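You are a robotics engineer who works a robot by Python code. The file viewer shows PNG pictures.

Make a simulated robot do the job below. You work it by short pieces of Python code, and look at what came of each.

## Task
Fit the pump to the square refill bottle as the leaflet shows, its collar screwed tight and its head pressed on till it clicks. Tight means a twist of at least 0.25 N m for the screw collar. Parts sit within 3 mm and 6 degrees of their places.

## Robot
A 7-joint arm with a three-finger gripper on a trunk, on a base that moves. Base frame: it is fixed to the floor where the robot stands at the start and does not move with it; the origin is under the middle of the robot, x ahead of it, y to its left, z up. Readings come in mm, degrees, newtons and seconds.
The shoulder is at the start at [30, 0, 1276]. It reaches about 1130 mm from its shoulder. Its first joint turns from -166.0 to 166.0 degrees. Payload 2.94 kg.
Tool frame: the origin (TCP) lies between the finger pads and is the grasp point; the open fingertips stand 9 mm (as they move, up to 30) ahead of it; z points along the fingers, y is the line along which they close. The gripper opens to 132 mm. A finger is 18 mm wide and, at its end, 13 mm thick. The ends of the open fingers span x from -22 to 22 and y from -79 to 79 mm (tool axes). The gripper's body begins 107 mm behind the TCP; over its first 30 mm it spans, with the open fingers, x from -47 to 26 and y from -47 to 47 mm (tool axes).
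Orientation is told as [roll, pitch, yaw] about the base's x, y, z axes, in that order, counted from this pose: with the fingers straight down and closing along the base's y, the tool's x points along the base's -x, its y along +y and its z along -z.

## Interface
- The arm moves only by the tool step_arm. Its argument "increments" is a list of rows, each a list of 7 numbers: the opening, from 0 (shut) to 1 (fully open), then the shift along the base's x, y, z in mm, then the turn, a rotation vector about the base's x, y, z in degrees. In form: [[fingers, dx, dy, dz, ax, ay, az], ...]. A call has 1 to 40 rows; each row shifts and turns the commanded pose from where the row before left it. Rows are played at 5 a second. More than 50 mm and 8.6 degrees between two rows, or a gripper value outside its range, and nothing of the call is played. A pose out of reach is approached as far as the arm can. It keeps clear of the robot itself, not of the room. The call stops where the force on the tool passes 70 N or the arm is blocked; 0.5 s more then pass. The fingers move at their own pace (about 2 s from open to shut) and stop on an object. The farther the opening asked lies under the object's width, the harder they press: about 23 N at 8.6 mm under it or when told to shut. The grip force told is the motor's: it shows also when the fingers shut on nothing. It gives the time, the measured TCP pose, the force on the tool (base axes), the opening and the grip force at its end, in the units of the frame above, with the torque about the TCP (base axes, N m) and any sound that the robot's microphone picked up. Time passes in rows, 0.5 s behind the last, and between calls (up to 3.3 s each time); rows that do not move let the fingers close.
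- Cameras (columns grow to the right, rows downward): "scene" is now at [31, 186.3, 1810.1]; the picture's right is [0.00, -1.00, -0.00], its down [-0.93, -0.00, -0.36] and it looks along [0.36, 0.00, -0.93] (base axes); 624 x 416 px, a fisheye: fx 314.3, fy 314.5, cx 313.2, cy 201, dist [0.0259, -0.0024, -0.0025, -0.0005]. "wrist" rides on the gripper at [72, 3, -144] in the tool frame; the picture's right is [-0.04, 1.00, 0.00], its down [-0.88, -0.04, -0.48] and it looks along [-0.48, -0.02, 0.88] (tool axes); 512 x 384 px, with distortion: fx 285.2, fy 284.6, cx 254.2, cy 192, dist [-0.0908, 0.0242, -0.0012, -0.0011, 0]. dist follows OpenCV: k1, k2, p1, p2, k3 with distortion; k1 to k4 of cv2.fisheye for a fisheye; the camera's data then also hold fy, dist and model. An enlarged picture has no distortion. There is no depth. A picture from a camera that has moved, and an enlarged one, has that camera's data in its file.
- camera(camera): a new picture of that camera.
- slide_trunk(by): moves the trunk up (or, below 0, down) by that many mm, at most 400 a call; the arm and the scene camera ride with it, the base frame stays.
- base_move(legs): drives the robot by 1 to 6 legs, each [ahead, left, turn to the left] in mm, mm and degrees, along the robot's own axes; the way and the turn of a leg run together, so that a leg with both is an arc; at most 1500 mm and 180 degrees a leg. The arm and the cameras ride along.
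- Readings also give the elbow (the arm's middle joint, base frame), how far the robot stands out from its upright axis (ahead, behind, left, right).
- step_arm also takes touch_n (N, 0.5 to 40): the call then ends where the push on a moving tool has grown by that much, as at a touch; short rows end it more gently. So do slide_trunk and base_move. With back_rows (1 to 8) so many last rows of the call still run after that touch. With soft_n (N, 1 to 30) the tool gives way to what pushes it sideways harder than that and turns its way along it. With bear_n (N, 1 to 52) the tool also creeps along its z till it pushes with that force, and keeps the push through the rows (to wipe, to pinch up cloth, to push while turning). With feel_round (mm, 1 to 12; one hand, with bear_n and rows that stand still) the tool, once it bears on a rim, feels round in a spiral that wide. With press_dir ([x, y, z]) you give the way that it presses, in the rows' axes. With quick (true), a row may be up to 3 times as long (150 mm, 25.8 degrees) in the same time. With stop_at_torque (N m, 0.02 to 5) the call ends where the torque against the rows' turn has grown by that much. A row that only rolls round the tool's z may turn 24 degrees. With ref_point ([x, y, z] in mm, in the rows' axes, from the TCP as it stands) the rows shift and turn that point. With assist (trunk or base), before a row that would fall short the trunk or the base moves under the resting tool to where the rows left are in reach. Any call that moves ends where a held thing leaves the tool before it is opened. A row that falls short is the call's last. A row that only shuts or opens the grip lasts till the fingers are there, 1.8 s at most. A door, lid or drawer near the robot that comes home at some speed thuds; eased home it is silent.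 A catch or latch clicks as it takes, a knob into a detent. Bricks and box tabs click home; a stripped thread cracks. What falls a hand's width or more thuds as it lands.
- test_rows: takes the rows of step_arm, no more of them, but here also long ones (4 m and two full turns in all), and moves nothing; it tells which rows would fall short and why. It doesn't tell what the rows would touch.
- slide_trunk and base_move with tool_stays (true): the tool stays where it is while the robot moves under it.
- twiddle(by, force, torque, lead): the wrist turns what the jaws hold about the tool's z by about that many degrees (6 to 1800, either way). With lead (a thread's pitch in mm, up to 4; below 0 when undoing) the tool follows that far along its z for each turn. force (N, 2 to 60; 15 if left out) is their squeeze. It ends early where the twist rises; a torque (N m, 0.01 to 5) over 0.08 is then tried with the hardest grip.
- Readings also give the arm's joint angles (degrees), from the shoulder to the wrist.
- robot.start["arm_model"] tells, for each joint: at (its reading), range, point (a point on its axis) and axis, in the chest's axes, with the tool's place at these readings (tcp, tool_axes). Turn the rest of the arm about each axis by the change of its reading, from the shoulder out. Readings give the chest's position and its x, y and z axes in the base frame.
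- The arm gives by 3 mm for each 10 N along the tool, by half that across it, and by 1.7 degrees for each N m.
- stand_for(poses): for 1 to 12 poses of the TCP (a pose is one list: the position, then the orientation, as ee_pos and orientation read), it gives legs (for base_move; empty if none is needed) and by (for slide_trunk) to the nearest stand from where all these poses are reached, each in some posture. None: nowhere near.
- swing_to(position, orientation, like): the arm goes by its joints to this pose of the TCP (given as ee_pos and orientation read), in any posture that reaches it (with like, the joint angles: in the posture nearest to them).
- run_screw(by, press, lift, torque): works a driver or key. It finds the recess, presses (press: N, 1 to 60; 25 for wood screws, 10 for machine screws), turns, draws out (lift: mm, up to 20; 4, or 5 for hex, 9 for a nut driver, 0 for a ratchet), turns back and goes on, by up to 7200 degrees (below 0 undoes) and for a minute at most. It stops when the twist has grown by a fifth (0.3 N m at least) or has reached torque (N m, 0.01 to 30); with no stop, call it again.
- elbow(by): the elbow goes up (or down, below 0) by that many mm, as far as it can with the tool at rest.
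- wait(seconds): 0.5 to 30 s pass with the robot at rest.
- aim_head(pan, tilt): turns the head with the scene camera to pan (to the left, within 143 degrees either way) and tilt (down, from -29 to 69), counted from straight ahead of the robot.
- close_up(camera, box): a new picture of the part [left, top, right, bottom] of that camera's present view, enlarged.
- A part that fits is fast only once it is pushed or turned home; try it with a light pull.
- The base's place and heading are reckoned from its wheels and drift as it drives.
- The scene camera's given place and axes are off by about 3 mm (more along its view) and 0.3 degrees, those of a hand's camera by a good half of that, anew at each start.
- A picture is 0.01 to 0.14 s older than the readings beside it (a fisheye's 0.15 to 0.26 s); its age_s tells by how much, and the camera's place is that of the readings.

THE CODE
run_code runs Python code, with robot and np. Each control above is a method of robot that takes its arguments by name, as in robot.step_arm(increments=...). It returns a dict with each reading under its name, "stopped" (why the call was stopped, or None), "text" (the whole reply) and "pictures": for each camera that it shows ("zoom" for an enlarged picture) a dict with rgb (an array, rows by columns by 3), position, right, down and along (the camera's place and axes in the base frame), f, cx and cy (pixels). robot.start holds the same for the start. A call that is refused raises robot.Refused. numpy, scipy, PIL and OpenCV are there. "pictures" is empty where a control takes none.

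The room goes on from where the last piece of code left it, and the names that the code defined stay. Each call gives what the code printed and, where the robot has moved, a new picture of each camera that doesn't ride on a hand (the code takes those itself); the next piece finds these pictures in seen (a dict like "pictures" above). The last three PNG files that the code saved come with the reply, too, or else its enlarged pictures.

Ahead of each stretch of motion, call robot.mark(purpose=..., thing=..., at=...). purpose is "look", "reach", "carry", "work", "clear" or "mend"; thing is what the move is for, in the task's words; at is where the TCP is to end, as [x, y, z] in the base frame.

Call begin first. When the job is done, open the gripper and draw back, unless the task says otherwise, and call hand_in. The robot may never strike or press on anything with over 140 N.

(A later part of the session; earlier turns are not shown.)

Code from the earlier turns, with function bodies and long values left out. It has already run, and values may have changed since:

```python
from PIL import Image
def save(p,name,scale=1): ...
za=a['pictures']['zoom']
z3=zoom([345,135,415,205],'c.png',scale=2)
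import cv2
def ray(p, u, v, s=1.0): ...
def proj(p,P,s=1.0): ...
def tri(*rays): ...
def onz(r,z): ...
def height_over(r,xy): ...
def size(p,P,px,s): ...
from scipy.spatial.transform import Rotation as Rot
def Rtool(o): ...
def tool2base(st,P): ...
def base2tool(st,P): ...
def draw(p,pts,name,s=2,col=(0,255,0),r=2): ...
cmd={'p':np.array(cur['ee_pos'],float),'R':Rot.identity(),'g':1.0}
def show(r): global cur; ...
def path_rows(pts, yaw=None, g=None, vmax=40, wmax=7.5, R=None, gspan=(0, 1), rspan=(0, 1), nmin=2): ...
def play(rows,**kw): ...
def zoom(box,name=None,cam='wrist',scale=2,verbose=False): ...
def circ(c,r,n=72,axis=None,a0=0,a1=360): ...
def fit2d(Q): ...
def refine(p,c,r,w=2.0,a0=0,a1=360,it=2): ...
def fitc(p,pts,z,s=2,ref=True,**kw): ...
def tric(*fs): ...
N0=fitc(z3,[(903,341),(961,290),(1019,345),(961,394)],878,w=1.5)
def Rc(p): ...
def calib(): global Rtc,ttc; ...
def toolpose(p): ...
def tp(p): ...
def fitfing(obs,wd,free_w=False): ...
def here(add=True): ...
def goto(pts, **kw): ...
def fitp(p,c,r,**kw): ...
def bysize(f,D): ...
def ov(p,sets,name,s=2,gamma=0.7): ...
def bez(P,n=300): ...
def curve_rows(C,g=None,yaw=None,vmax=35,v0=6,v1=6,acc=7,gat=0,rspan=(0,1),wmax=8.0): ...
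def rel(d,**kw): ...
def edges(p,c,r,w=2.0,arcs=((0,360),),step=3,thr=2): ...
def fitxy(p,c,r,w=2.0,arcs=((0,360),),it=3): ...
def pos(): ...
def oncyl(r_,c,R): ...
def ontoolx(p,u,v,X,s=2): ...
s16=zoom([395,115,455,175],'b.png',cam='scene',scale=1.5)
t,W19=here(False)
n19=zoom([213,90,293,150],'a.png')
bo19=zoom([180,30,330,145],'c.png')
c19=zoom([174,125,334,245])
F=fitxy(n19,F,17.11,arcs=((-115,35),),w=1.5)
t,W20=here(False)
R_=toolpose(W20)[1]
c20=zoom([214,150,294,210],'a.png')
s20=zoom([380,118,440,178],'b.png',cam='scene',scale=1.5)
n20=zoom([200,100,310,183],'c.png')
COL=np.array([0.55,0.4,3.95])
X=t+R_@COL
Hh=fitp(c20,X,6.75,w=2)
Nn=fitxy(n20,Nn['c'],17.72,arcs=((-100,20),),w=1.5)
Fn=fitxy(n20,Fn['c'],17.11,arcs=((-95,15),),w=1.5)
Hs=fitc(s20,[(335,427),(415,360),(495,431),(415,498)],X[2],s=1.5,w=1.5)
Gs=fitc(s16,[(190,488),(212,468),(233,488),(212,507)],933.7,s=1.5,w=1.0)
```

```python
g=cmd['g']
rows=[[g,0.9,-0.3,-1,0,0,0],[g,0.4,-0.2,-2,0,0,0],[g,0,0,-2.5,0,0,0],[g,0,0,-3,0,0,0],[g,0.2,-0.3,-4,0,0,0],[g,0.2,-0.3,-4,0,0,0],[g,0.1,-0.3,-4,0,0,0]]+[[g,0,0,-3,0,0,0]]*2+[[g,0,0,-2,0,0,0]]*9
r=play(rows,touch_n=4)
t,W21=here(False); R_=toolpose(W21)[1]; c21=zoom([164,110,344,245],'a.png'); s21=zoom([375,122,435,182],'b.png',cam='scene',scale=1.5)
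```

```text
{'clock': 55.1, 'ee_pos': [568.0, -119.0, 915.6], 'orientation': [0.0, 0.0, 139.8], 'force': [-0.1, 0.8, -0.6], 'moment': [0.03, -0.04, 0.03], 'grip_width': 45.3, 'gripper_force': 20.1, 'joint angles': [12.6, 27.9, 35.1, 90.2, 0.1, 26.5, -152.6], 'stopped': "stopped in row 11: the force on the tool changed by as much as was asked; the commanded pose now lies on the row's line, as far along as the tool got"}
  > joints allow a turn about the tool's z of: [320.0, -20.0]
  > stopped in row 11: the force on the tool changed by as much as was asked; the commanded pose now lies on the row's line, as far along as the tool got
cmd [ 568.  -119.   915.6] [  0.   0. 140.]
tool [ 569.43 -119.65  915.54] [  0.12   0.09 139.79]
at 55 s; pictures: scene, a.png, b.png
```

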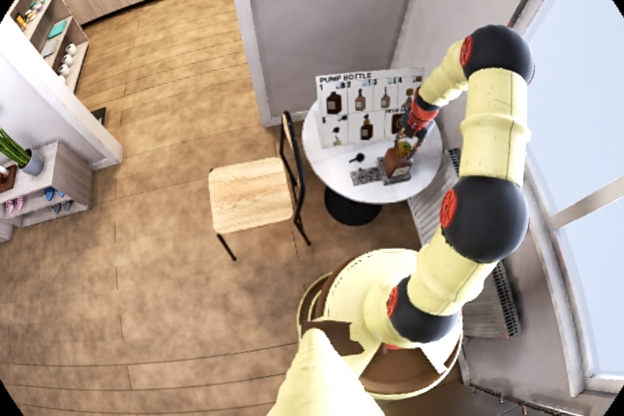

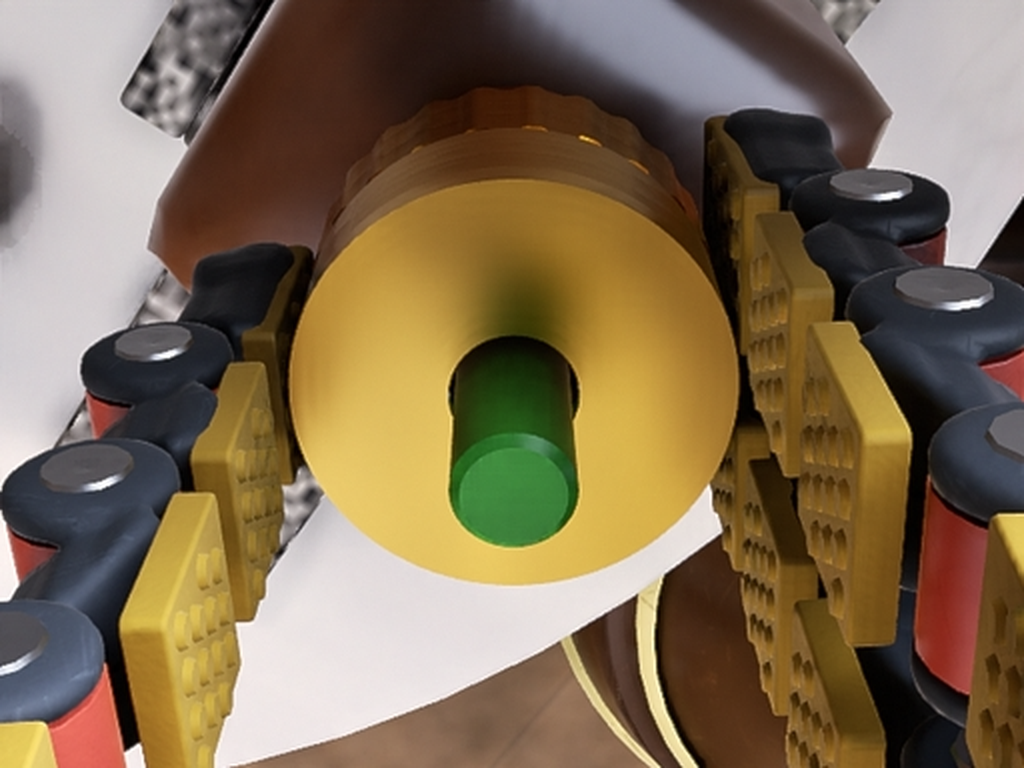

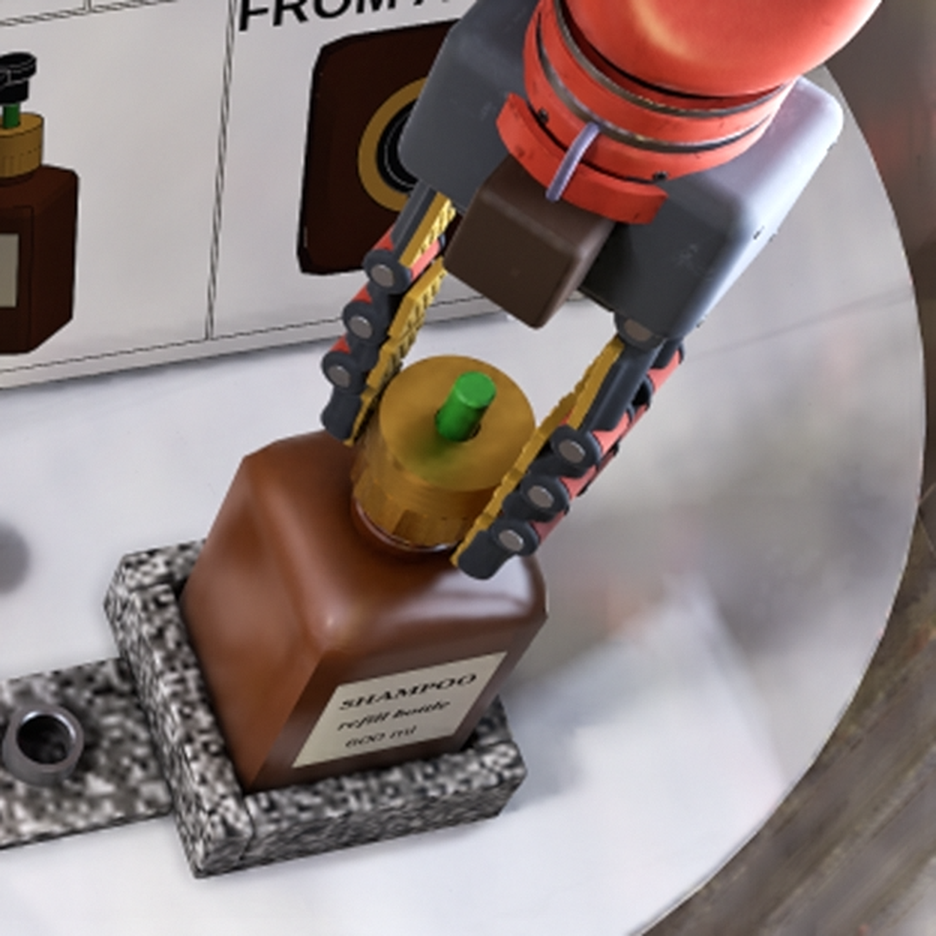

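```python
X=t+R_@COL; print('collar',X)
N19=fitxy(n19,[571,-119.9,881.4],17.72,arcs=((-115,35),),w=2)
for z0 in (835,840,845,850):
    a,b=onz(ray(bo19,172,667,2),z0),onz(ray(bo19,833,545,2),z0); a2,b2_=onz(ray(c21,148,245,2),z0),onz(ray(c21,892,116,2),z0)
    print(z0,(a+b)/2,np.linalg.norm(a-b),(a2+b2_)/2,np.linalg.norm(a2-b2_))
St=fitc(c21,[(458,497),(513,446),(569,494),(514,546)],932.5,w=1.0); print(bysize(St,10.0))
s21z=zoom([385,135,425,175],'a.png',cam='scene',scale=2)
Hs=fitc(s21,[(378,422),(457,356),(535,425),(457,491)],X[2],s=1.5,w=1.5); print('scene collar - scene neck',Hs['c']-onz(N0['ray'],881.4))
print(onz(ray(s21,197,878,1.5),720),onz(ray(z3,659,878,2),720),onz(ray(s20,138,926,1.5),720))
```

```text
collar [ 569.59 -120.32  911.59]
  c [ 571.05 -119.93  881.4 ] err 0.032 44
835 [ 569.37 -118.15  835.  ] 108.87815235058213 [ 567.75 -118.53  835.  ] 110.08852428694372
840 [ 570.29 -119.02  840.  ] 107.02962684378105 [ 568.96 -119.65  840.  ] 107.63119115553874
845 [ 571.21 -119.89  845.  ] 105.18110133697998 [ 570.18 -120.76  845.  ] 105.17385802413371
850 [ 572.13 -120.76  850.  ] 103.33257583017893 [ 571.4  -121.88  850.  ] 102.71652489272871
  c [ 569.4  -120.11  932.5 ] D 10.34 err 0.065 82
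[ 571.14 -121.71  936.68]
  c [ 577.32 -121.2   911.59] D 45.97 err 0.086 100
scene collar - scene neck [ 0.99 -1.02 30.19]
[514.2  -80.48 720.  ] [514.56 -80.66 720.  ] [514.99 -82.18 720.  ]
at 55 s; pictures: a.png
```

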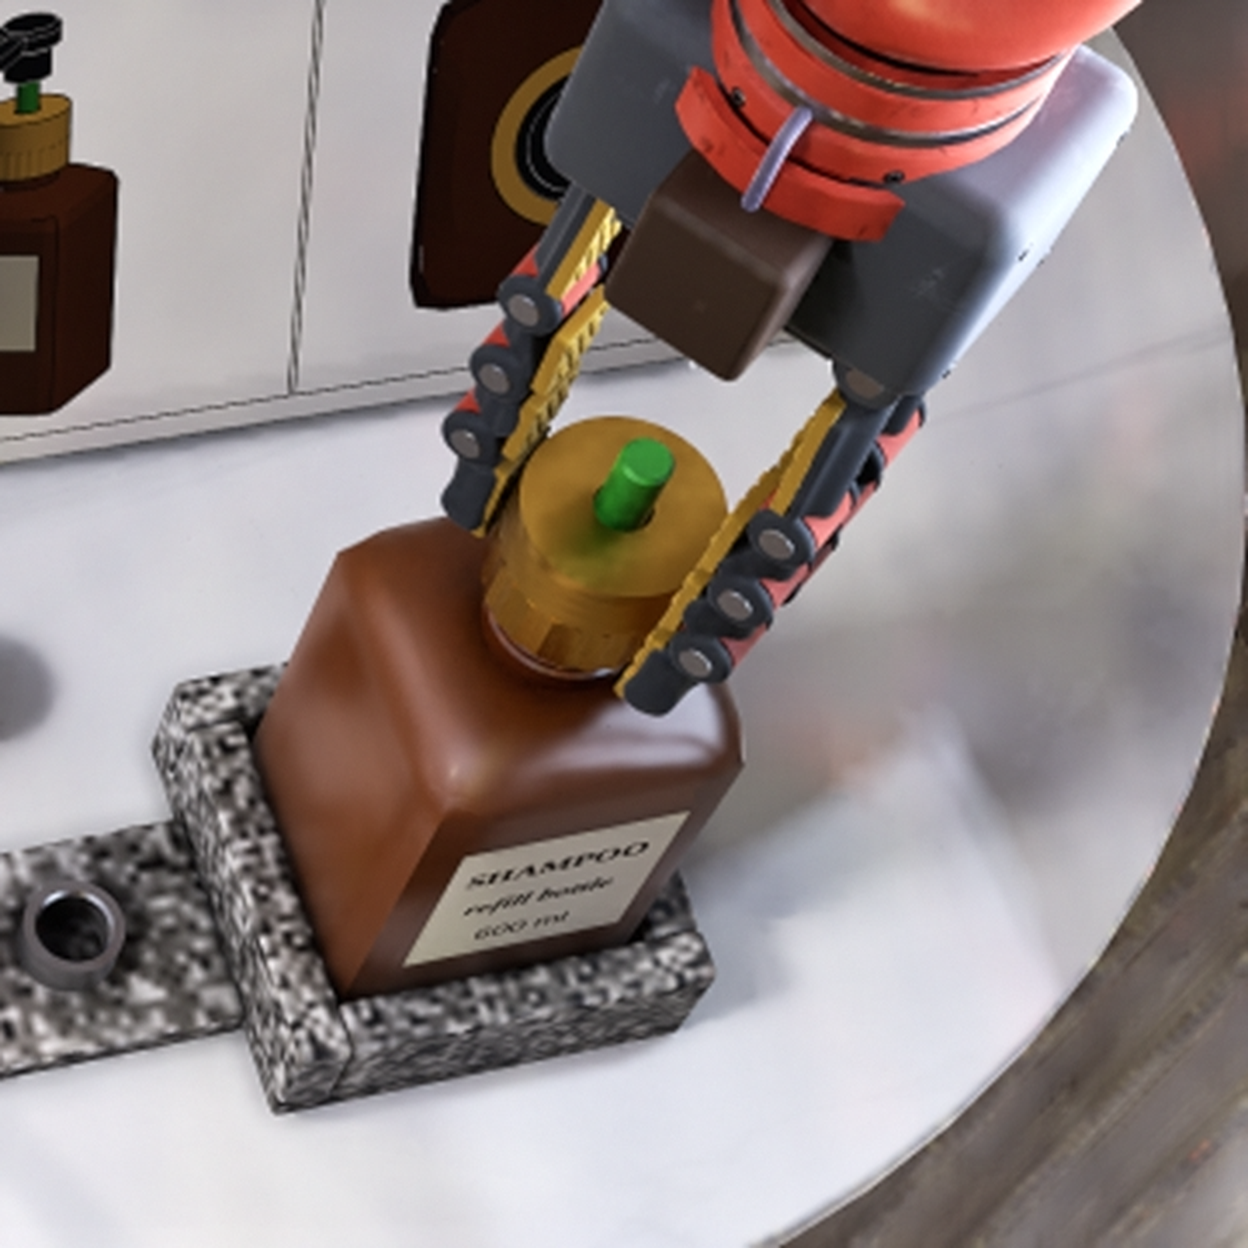

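```python
BL=onz(ray(za,112,806,1.5),720);BR=onz(ray(za,768,705,1.5),720);Wd=np.linalg.norm(BR-BL)
from scipy.optimize import brentq
zt=brentq(lambda z:np.linalg.norm(onz(ray(za,72,303,1.5),z)-onz(ray(za,843,198,1.5),z))-Wd,800,1100)
TL=onz(ray(za,72,303,1.5),zt);TR=onz(ray(za,843,198,1.5),zt)
ex=(BR-BL)/Wd;ey=((TL+TR)-(BL+BR))/2;Hh_=np.linalg.norm(ey);ey/=Hh_;print(Wd,Hh_,ex@ey)
def rect(p,x0,x1,y0,y1,k=8):
    xs=np.arange(x0,x1,1/k);ys=np.arange(y1,y0,-1/k);XX,YY=np.meshgrid(xs,ys)
    U=proj(p,BL+XX.reshape(-1,1)*ex+YY.reshape(-1,1)*ey).reshape(len(ys),len(xs),2).astype(np.float32)
    return cv2.remap(p['rgb'],U[...,0],U[...,1],cv2.INTER_CUBIC)
save(W21,'a.png',2)
l1=zoom([0,40,140,145],'b.png'); l2=zoom([0,135,100,210],'c.png')
Image.fromarray(np.hstack([rect(za,20,110,0,130,6),rect(za,140,230,0,130,6)])).save('a.png')
```

```text
420.50133457083774 299.8621235328493 0.001632206372644806
at 55 s; pictures: b.png, c.png, a.png
```

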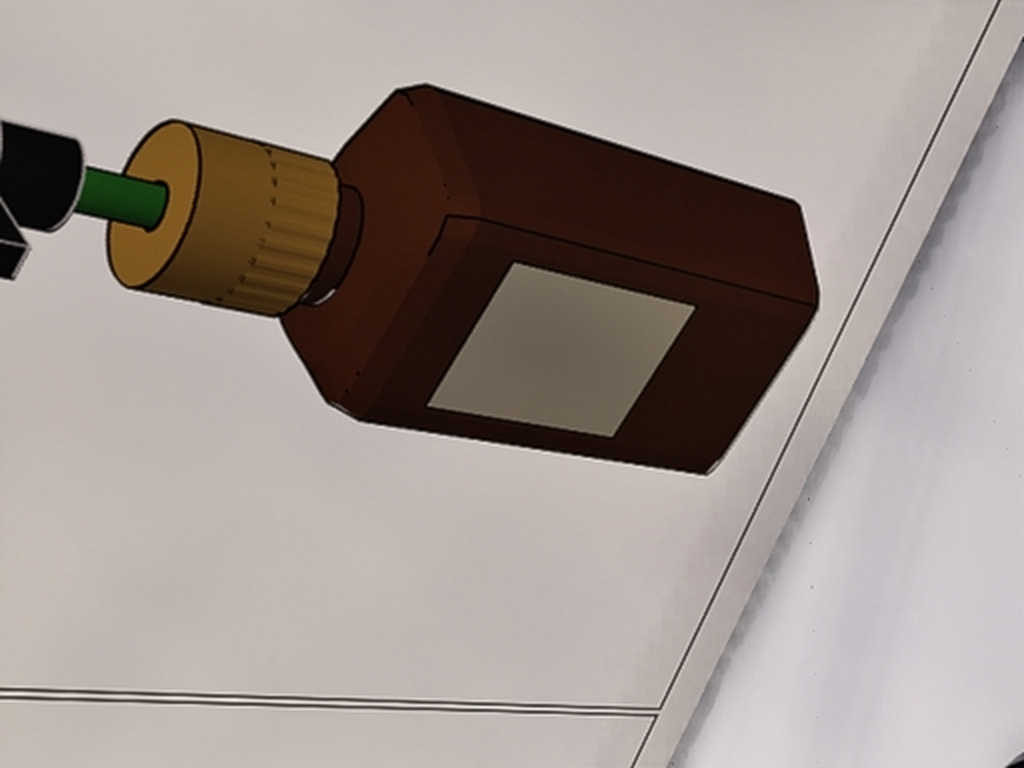

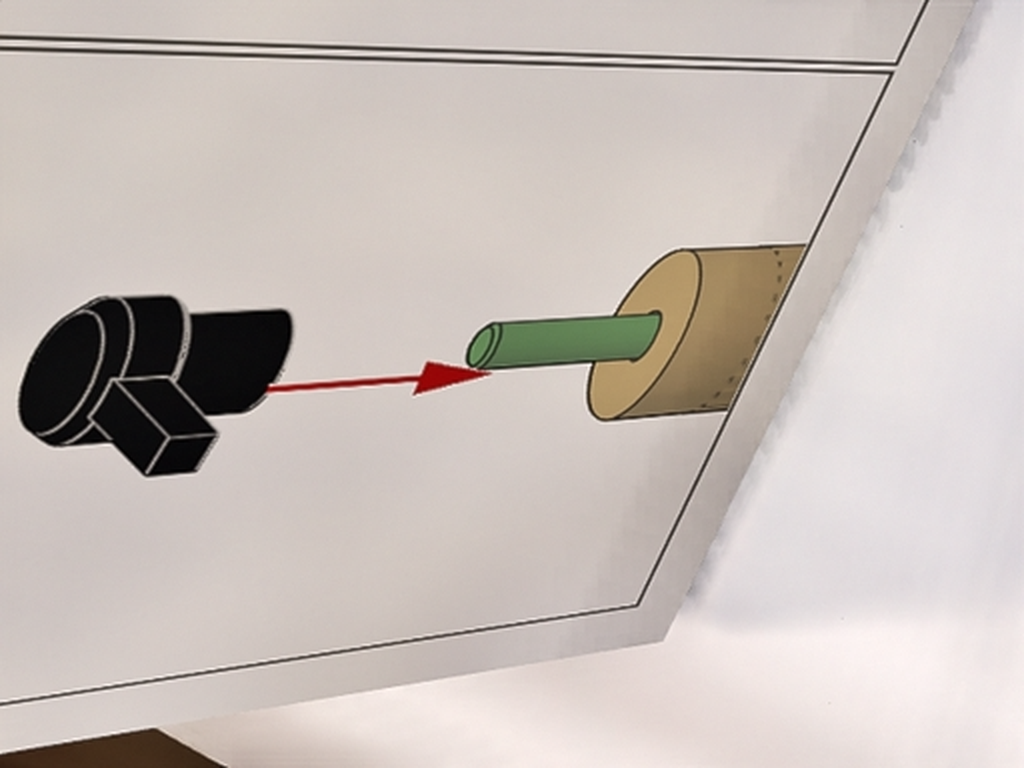

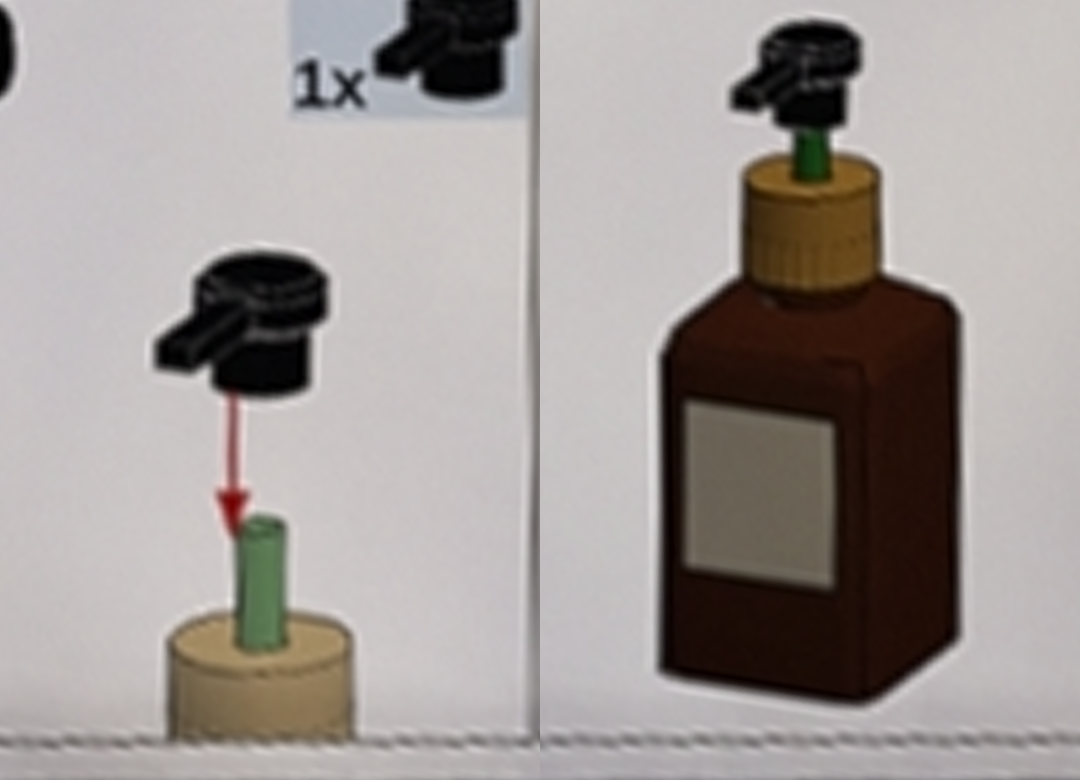

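```python
robot.mark(purpose='work',thing='screw collar',at=[569.4,-120,904.5])
g=cmd['g']
ang=[6,10,14]+[17]*16+[8,5]; print(sum(ang))
r=play([[g,0,0,0,0,0,-a] for a in ang],bear_n=5,stop_at_torque=0.3)
t,W22=here(False); R_=toolpose(W22)[1]; c22=zoom([164,110,344,245],'a.png'); s22=zoom([375,122,435,182],'b.png',cam='scene',scale=1.5)
```

```text
315
{'clock': 59.8, 'ee_pos': [567.2, -120.3, 911.9], 'orientation': [0.2, -0.2, -174.9], 'force': [-0.5, 0.3, 5.4], 'moment': [0.01, 0.03, 0.04], 'grip_width': 45.3, 'gripper_force': 20.4, 'joint angles': [12.7, 27.8, 36.4, 88.9, -0.2, 26.7, 162.4], 'stopped': None}
  > joints allow a turn about the tool's z of: [10.0, -330.0]
cmd [ 568.  -119.   915.6] [   0.    0. -175.]
tool [ 568.78 -119.36  912.76] [   0.17   -0.01 -175.03]
at 60 s; pictures: scene, a.png, b.png
```

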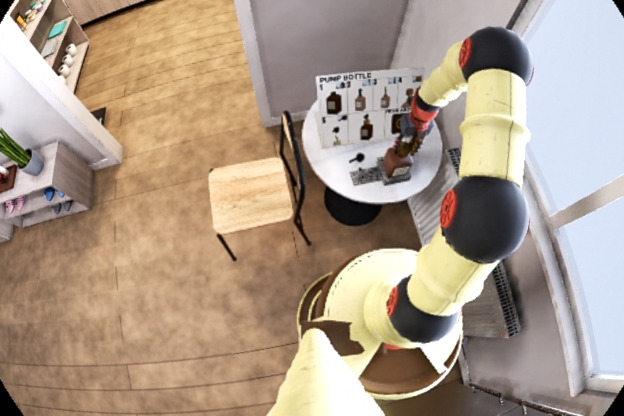

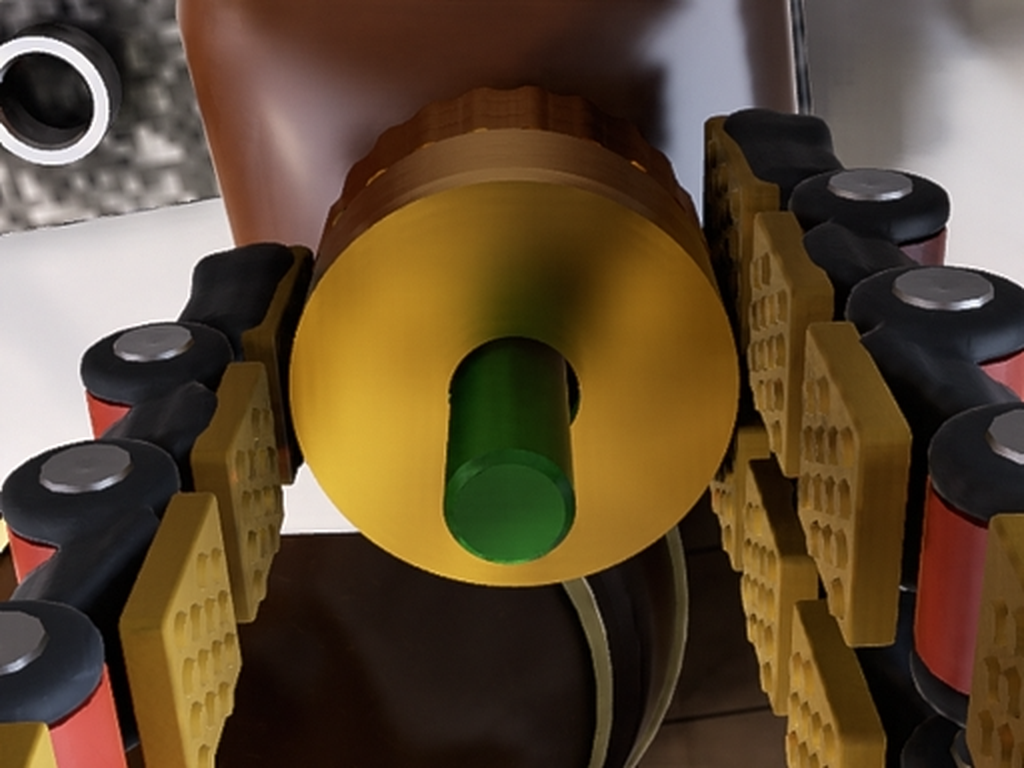

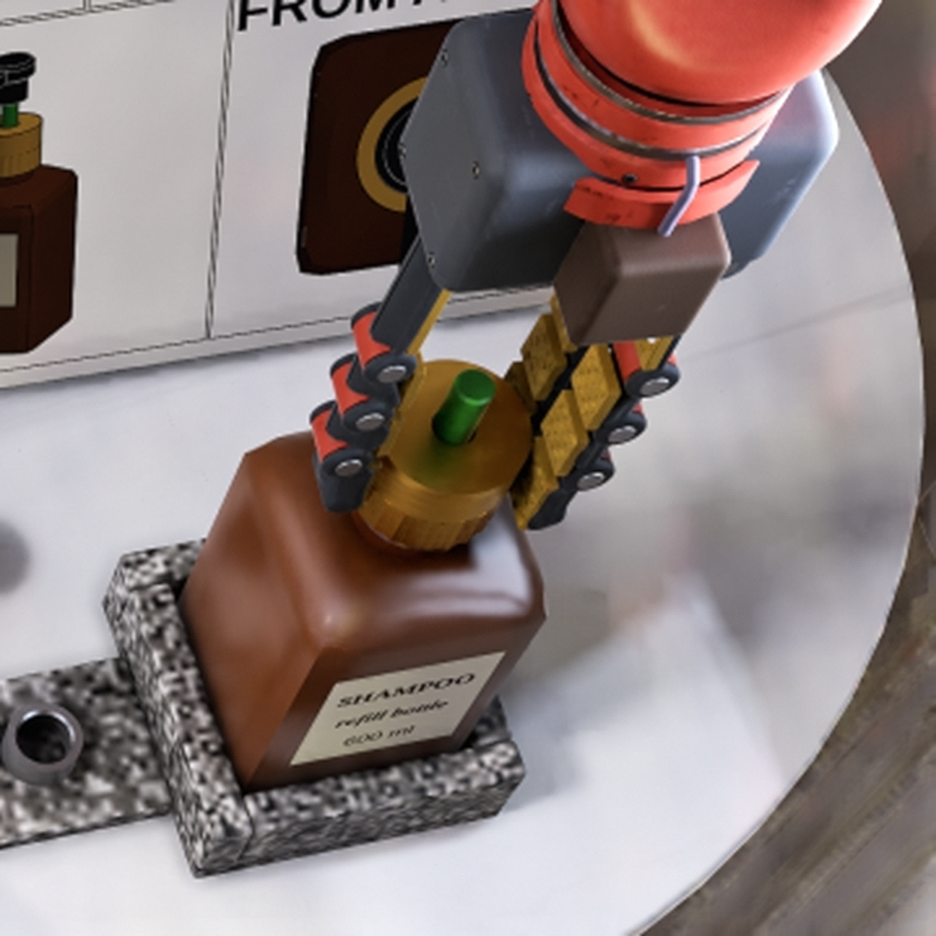

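```python
go=57/132; gc=37/132
def regrip(dx=0,dy=0,dz=1.5,back=315):
    n=int(np.ceil((back-40)/23.5)); a=[12]+[(back-40)/n]*n+[18,10]
    rows=[[go,0,0,dz,0,0,0],[go,dx,dy,0,0,0,0]] if (dx or dy) else [[go,0,0,dz,0,0,0]]
    rows+=[[go,0,0,0,0,0,0]]+[[go,0,0,0,0,0,x] for x in a]
    return play(rows)
r=regrip()
t,W23=here(False); R_=toolpose(W23)[1]; c23=zoom([164,110,344,245],'a.png')
X=bysize(fitp(c23,t+R_@COL,23.05,w=8,it=3),46.1); print('collar in tool',(X-t)@R_,'base',X-t,X)
```

```text
{'clock': 63.6, 'ee_pos': [567.6, -119.8, 911.6], 'orientation': [-0.1, 0.1, 140.5], 'force': [0.0, -0.3, 0.6], 'moment': [0.0, 0.03, 0.01], 'grip_width': 57.2, 'gripper_force': 0.0, 'joint angles': [12.7, 27.1, 37.4, 88.6, 0.2, 26.4, -153.4], 'stopped': None}
  > joints allow a turn about the tool's z of: [320.0, -20.0]
cmd [ 568.  -119.   917.1] [  0.   0. 140.]
tool [ 568.62 -119.66  911.93] [ -0.05   0.18 140.42]
  c [ 568.8  -119.92  907.99] D 46.16 err 0.035 119
collar in tool [0.38 0.1  3.76] base [ 0.24 -0.32 -3.76] [ 568.87 -119.98  908.18]
at 64 s; pictures: scene, a.png
```

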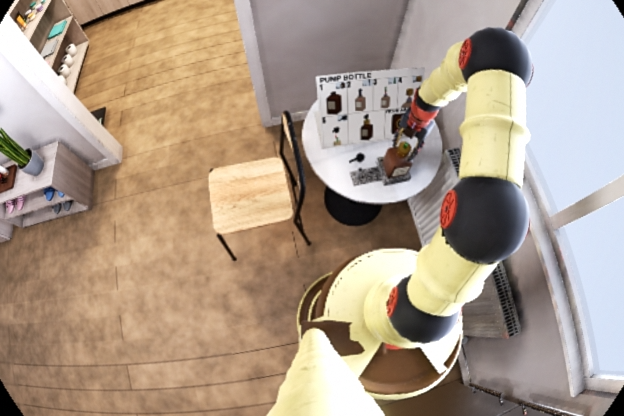

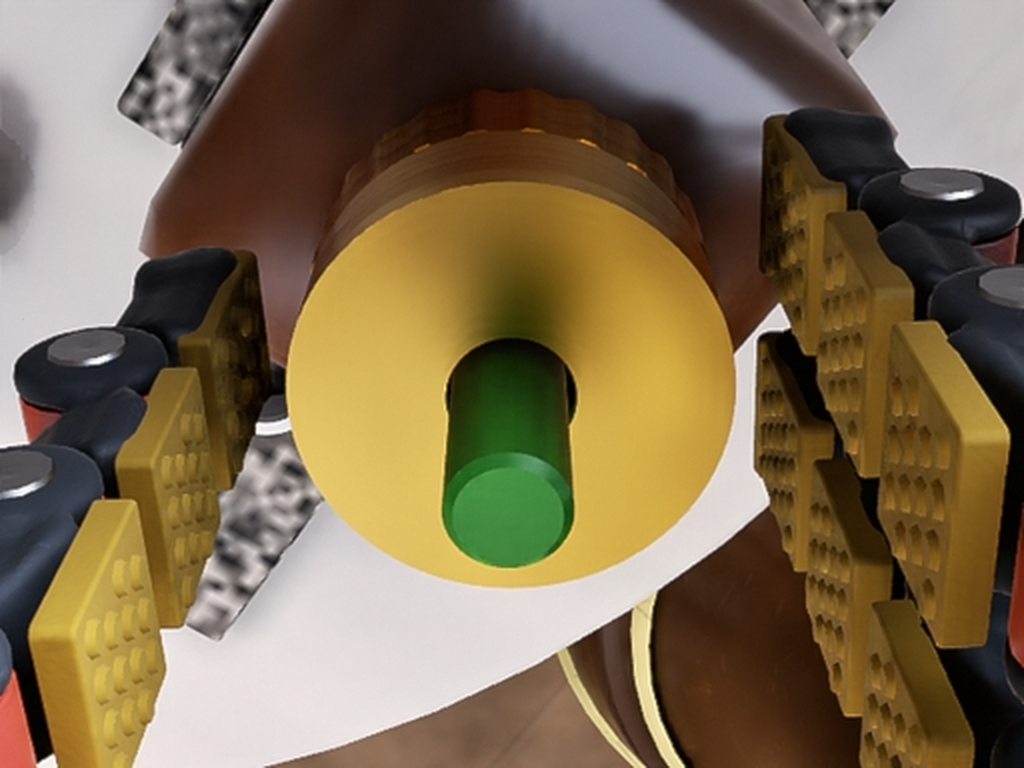

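```python
r=play([[gc,0,0,0,0,0,0]])
r=play([[gc,0,0,0,0,0,-a] for a in ang],bear_n=4,stop_at_torque=0.3)
t,W24=here(False); c24=zoom([164,110,344,245],'a.png')
```

```text
{'clock': 64.8, 'ee_pos': [568.7, -120.0, 912.6], 'orientation': [0.0, 0.1, 140.1], 'force': [0.5, 0.6, 2.1], 'moment': [0.03, -0.02, -0.03], 'grip_width': 45.1, 'gripper_force': 20.6, 'joint angles': [12.7, 27.2, 37.3, 88.6, 0.2, 26.6, -152.8], 'stopped': None}
  > mean force: [0.32, 0.45, 0.36]
  > joints allow a turn about the tool's z of: [320.0, -20.0]
cmd [ 568.  -119.   917.1] [  0.   0. 140.]
{'clock': 69.4, 'ee_pos': [566.6, -119.8, 909.7], 'orientation': [0.0, -0.1, -175.2], 'force': [-0.2, -0.1, 3.6], 'moment': [0.06, 0.0, 0.06], 'grip_width': 45.1, 'gripper_force': 20.3, 'joint angles': [12.7, 27.2, 38.3, 87.6, 0.1, 26.8, 162.3], 'stopped': None}
  > joints allow a turn about the tool's z of: [10.0, -330.0]
cmd [ 568.  -119.   917.1] [   0.    0. -175.]
tool [ 568.71 -119.58  908.79] [   0.18   -0.03 -175.19]
at 69 s; pictures: scene, a.png
```

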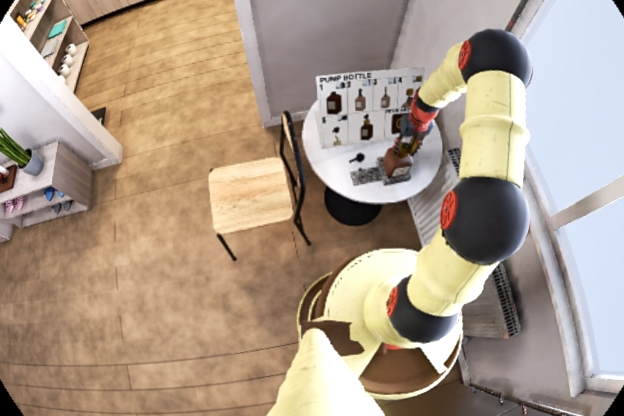

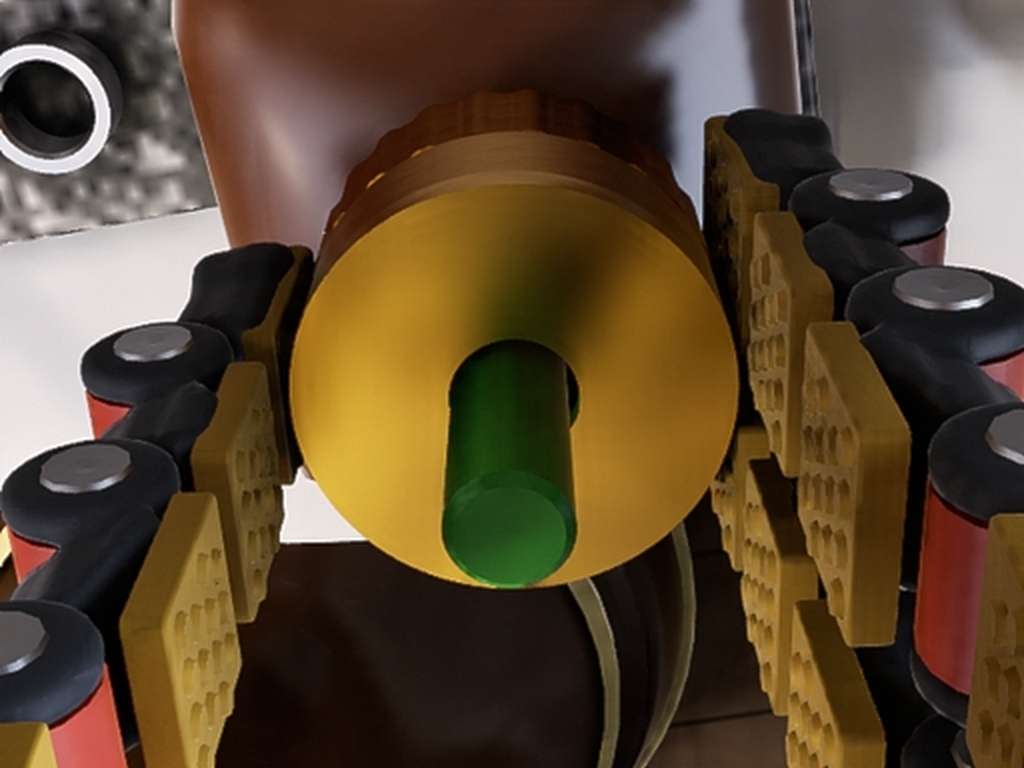

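```python
r=regrip(dz=1.2)
gl=40.5/132
r=play([[gl,0,0,0,0,0,0]])
ang3=[6,10]+[15]*12+[12]*6+[10]*4+[7]; print(sum(ang3))
r=play([[gl,0,0,0,0,0,-a] for a in ang3],bear_n=4,stop_at_torque=0.2)
t,W25=here(False); c25=zoom([164,110,344,245],'a.png')
```

```text
{'clock': 73.2, 'ee_pos': [566.6, -119.9, 909.7], 'orientation': [0.0, 0.0, 140.4], 'force': [-0.4, 1.1, 0.3], 'moment': [-0.03, 0.02, 0.0], 'grip_width': 57.3, 'gripper_force': 0.0, 'joint angles': [12.7, 26.7, 38.9, 87.4, 0.2, 26.6, -153.3], 'stopped': None}
  > joints allow a turn about the tool's z of: [320.0, -20.0]
cmd [ 568.  -119.   918.3] [  0.   0. 140.]
{'clock': 74.2, 'ee_pos': [568.4, -119.9, 908.8], 'orientation': [0.0, 0.0, 140.3], 'force': [0.8, 0.6, -1.5], 'moment': [0.02, 0.02, -0.01], 'grip_width': 45.2, 'gripper_force': 9.8, 'joint angles': [12.6, 26.8, 38.9, 87.4, 0.2, 26.7, -153.1], 'stopped': None}
  > mean force: [-0.03, 0.2, 0.22]
  > joints allow a turn about the tool's z of: [320.0, -20.0]
cmd [ 568.  -119.   918.3] [  0.   0. 140.]
315
{'clock': 79.6, 'ee_pos': [568.2, -119.6, 905.3], 'orientation': [0.1, -0.3, -174.9], 'force': [-1.2, -1.9, 4.8], 'moment': [-0.04, 0.05, 0.05], 'grip_width': 45.2, 'gripper_force': 9.8, 'joint angles': [12.6, 27.2, 39.2, 86.7, -0.2, 26.8, 162.5], 'stopped': None}
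  > joints allow a turn about the tool's z of: [10.0, -330.0]
cmd [ 568.  -119.   918.3] [   0.    0. -175.]
tool [ 570.15 -120.03  904.98] [   0.16   -0.1  -175.05]
at 80 s; pictures: scene, a.png
```

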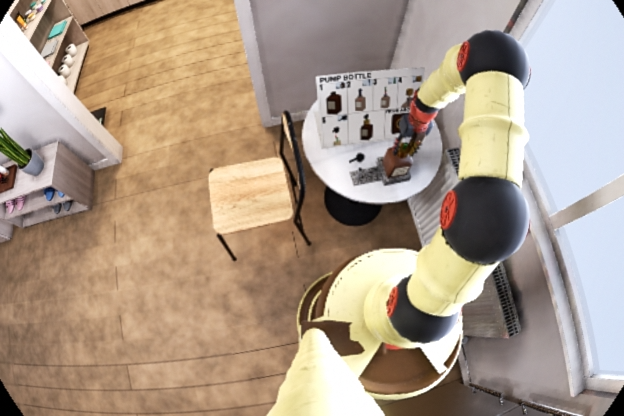

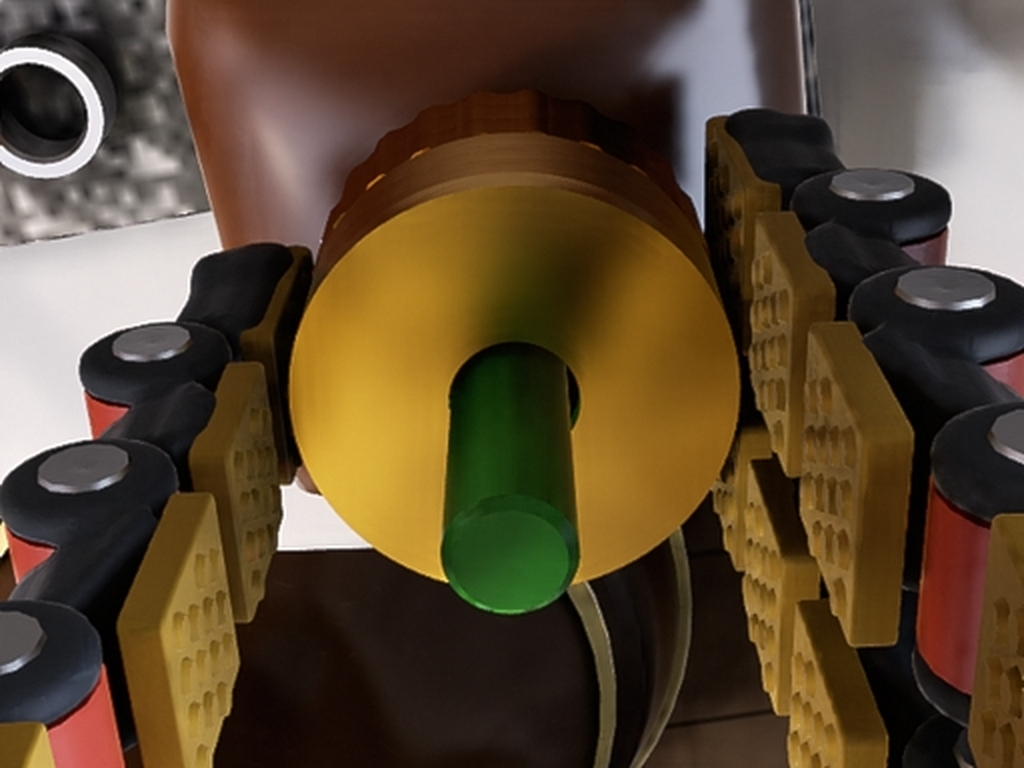

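```python
r=regrip(dz=1.3,back=265)
gl=39.5/132
r=play([[gl,0,0,0,0,0,0]])
r=play([[gl,0,0,0,0,0,-a] for a in [5]+[7]*36],bear_n=4,stop_at_torque=0.2)
t,W26=here(False); c26=zoom([164,110,344,245],'a.png')
```

```text
{'clock': 83.1, 'ee_pos': [568.0, -119.5, 904.8], 'orientation': [0.1, -0.1, 90.5], 'force': [0.0, -0.3, -0.4], 'moment': [-0.02, 0.0, 0.01], 'grip_width': 56.4, 'gripper_force': 0.0, 'joint angles': [12.7, 27.0, 39.5, 86.7, 0.2, 26.7, -103.4], 'stopped': None}
  > joints allow a turn about the tool's z of: [270.0, -70.0]
cmd [ 568.  -119.   919.6] [ 0.  0. 90.]
{'clock': 84.4, 'ee_pos': [568.5, -119.2, 905.8], 'orientation': [0.1, -0.1, 89.9], 'force': [2.2, 0.8, 2.0], 'moment': [0.01, -0.04, 0.06], 'grip_width': 45.1, 'gripper_force': 13.7, 'joint angles': [12.7, 26.9, 39.5, 86.8, 0.3, 26.6, -102.9], 'stopped': None}
  > mean force: [1.37, 0.34, 0.58]
  > joints allow a turn about the tool's z of: [270.0, -70.0]
cmd [ 568.  -119.   919.6] [ 0.  0. 90.]
{'clock': 89.6, 'ee_pos': [567.8, -118.0, 902.6], 'orientation': [-0.2, 0.0, -60.9], 'force': [-0.3, -0.2, 0.4], 'moment': [0.02, 0.0, -0.06], 'grip_width': 45.1, 'gripper_force': 13.6, 'joint angles': [12.5, 27.0, 39.7, 86.7, -0.2, 26.4, 48.6], 'stopped': 'stopped in row 23: the torque grew by the amount asked; the commanded pose is now the measured one'}
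  > joints allow a turn about the tool's z of: [120.0, -220.0]
  > stopped in row 23: the torque grew by the amount asked; the commanded pose is now the measured one
cmd [ 567.8 -118.   902.6] [   0.    0. -167.]
tool [ 567.43 -118.31  902.83] [ -0.17   0.12 -60.98]
at 90 s; pictures: scene, a.png
```

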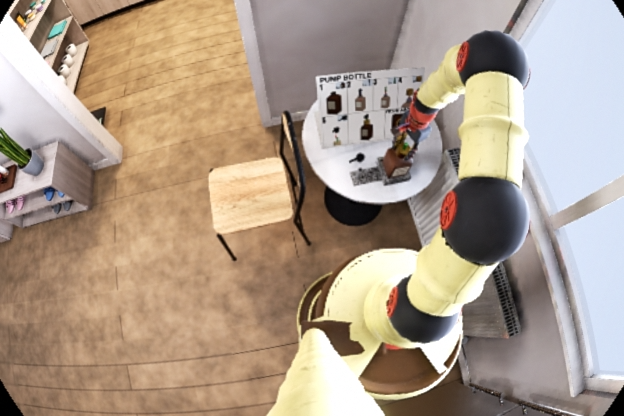

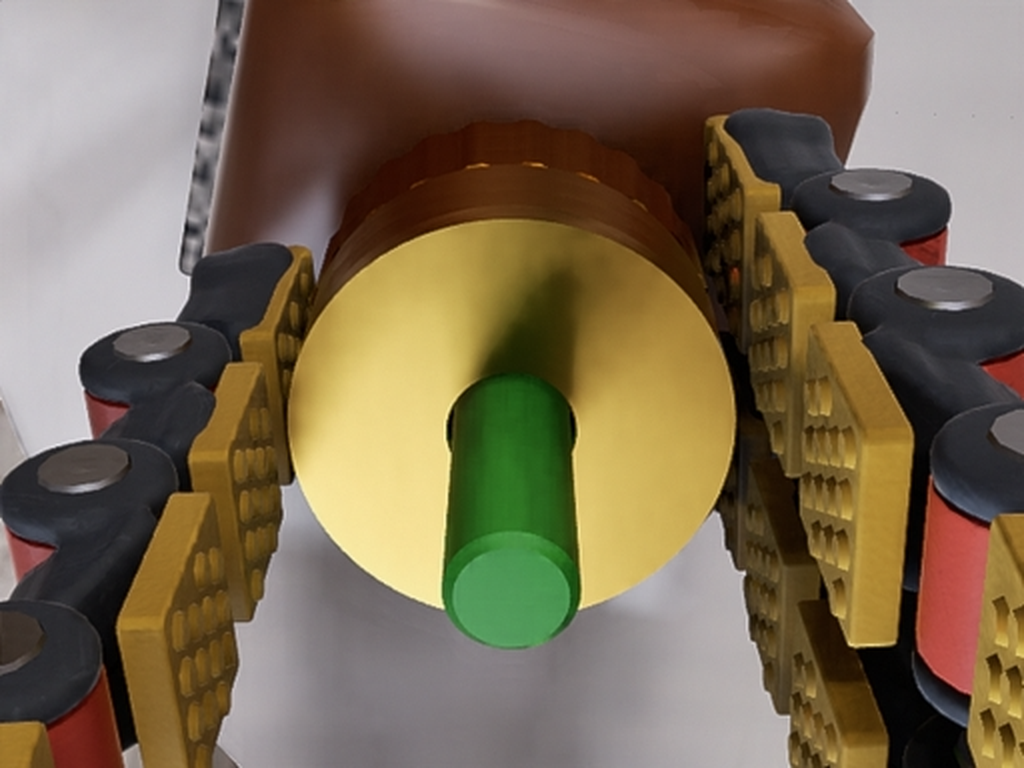

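```python
cmd['R']=Rot.from_euler('z',-61,degrees=True)
R_=toolpose(W26)[1]
Cc=fitc(c26,[(289,420),(512,219),(735,420),(380,575),(650,573)],t[2]-3.5); X=bysize(Cc,46.1); print('collar in tool',(X-t)@R_,'base',X-t,X)
s26=zoom([375,122,435,182],'b.png',cam='scene',scale=1.5); save(W26,'a.png',2)
for nm,p,s_,uv in [('s22',s22,1.5,[(197,876),(245,453),(545,614)])]:
    print([onz(ray(p,*q,s_),z) for q,z in zip(uv,(720,845,845))])
```

```text
c [ 569.03 -121.29  899.33] D 46.33 err 0.042 110
collar in tool [-3.01 -0.01  2.76] base [ 1.44 -2.64 -2.76] [ 568.86 -120.95  900.06]
[array([514.55, -80.54, 720.  ]), array([605.63, -76.04, 845.  ]), array([ 548.7, -164.5,  845. ])]
at 90 s; pictures: b.png, a.png
```

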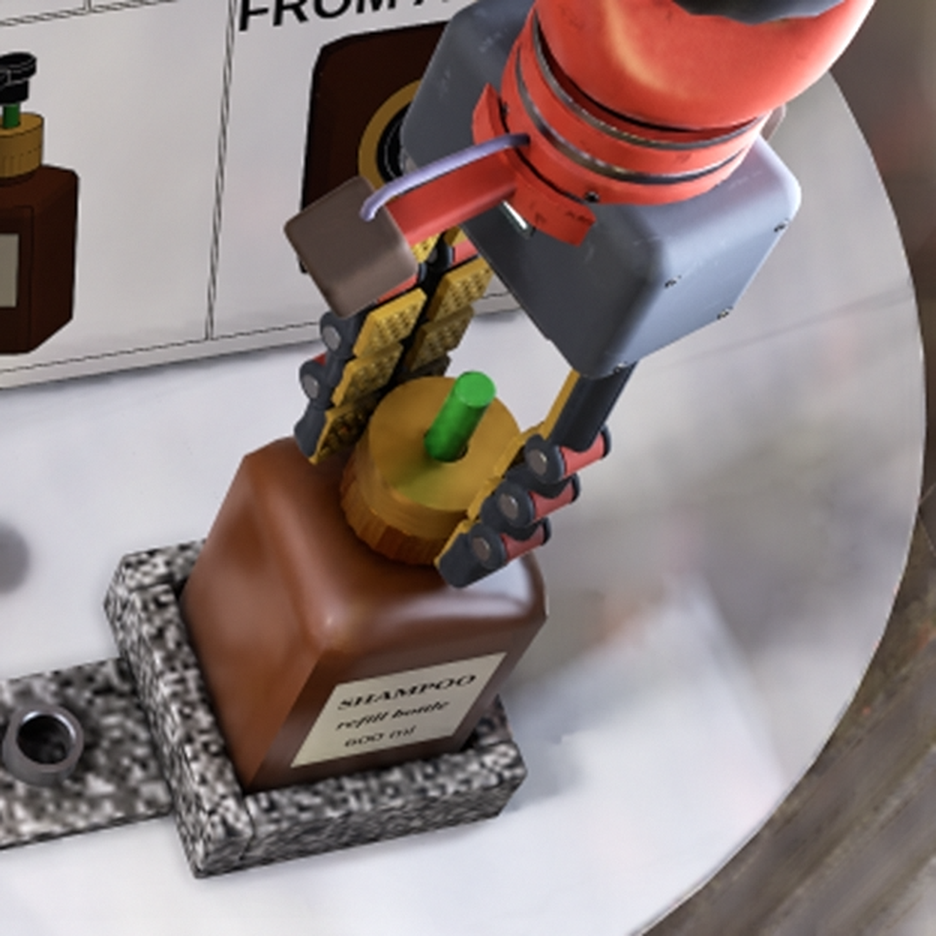

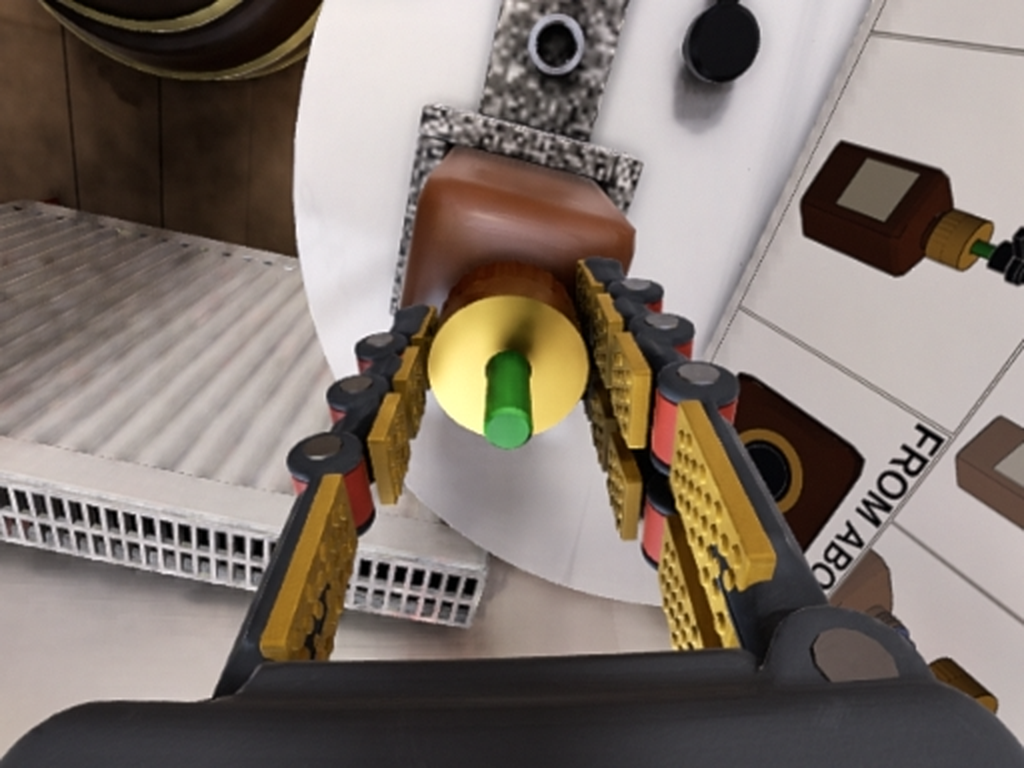

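```python
r=play([[0,0,0,0,0,0,0]])
r=play([[0,0,0,0,0,0,-0.5]]*30,stop_at_torque=0.38,ref_point=[1.44,-2.64,0])
t,W27=here(False); c27=zoom([164,110,344,245],'a.png');R_=toolpose(W27)[1]
X=bysize(fitp(c27,X,23.05,w=8,it=3),46.1); print('collar in tool',(X-t)@R_,'base',X-t,X)
```

```text
{'clock': 90.2, 'ee_pos': [567.9, -119.2, 902.3], 'orientation': [-0.1, 0.1, -60.4], 'force': [-1.8, 1.3, -0.1], 'moment': [0.11, 0.0, 0.01], 'grip_width': 45.1, 'gripper_force': 22.3, 'joint angles': [12.6, 27.1, 39.6, 86.7, 0.0, 26.5, 47.7], 'stopped': None}
  > mean force: [-0.17, 1.12, 0.0]
  > joints allow a turn about the tool's z of: [120.0, -220.0]
cmd [ 567.8 -118.   902.6] [  0.   0. -61.]
{'clock': 92.9, 'ee_pos': [567.9, -118.8, 902.0], 'orientation': [-0.1, 0.2, -63.3], 'force': [0.2, 1.2, -1.2], 'moment': [-0.02, -0.04, 0.04], 'grip_width': 45.1, 'gripper_force': 22.3, 'joint angles': [12.6, 27.2, 39.6, 86.5, 0.3, 26.6, 50.3], 'stopped': 'stopped in row 8: the torque grew by the amount asked; the commanded pose is now the measured one'}
  > joints allow a turn about the tool's z of: [120.0, -220.0]
  > stopped in row 8: the torque grew by the amount asked; the commanded pose is now the measured one
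cmd [ 567.9 -118.8  902. ] [  0.   0. -76.]
tool [ 567.84 -118.68  903.2 ] [ -0.01   0.29 -63.36]
  c [ 569.23 -121.46  900.06] D 46.22 err 0.037 112
collar in tool [-2.94  0.    2.76] base [ 1.31 -2.61 -2.77] [ 569.15 -121.29  900.43]
at 93 s; pictures: scene, a.png
```

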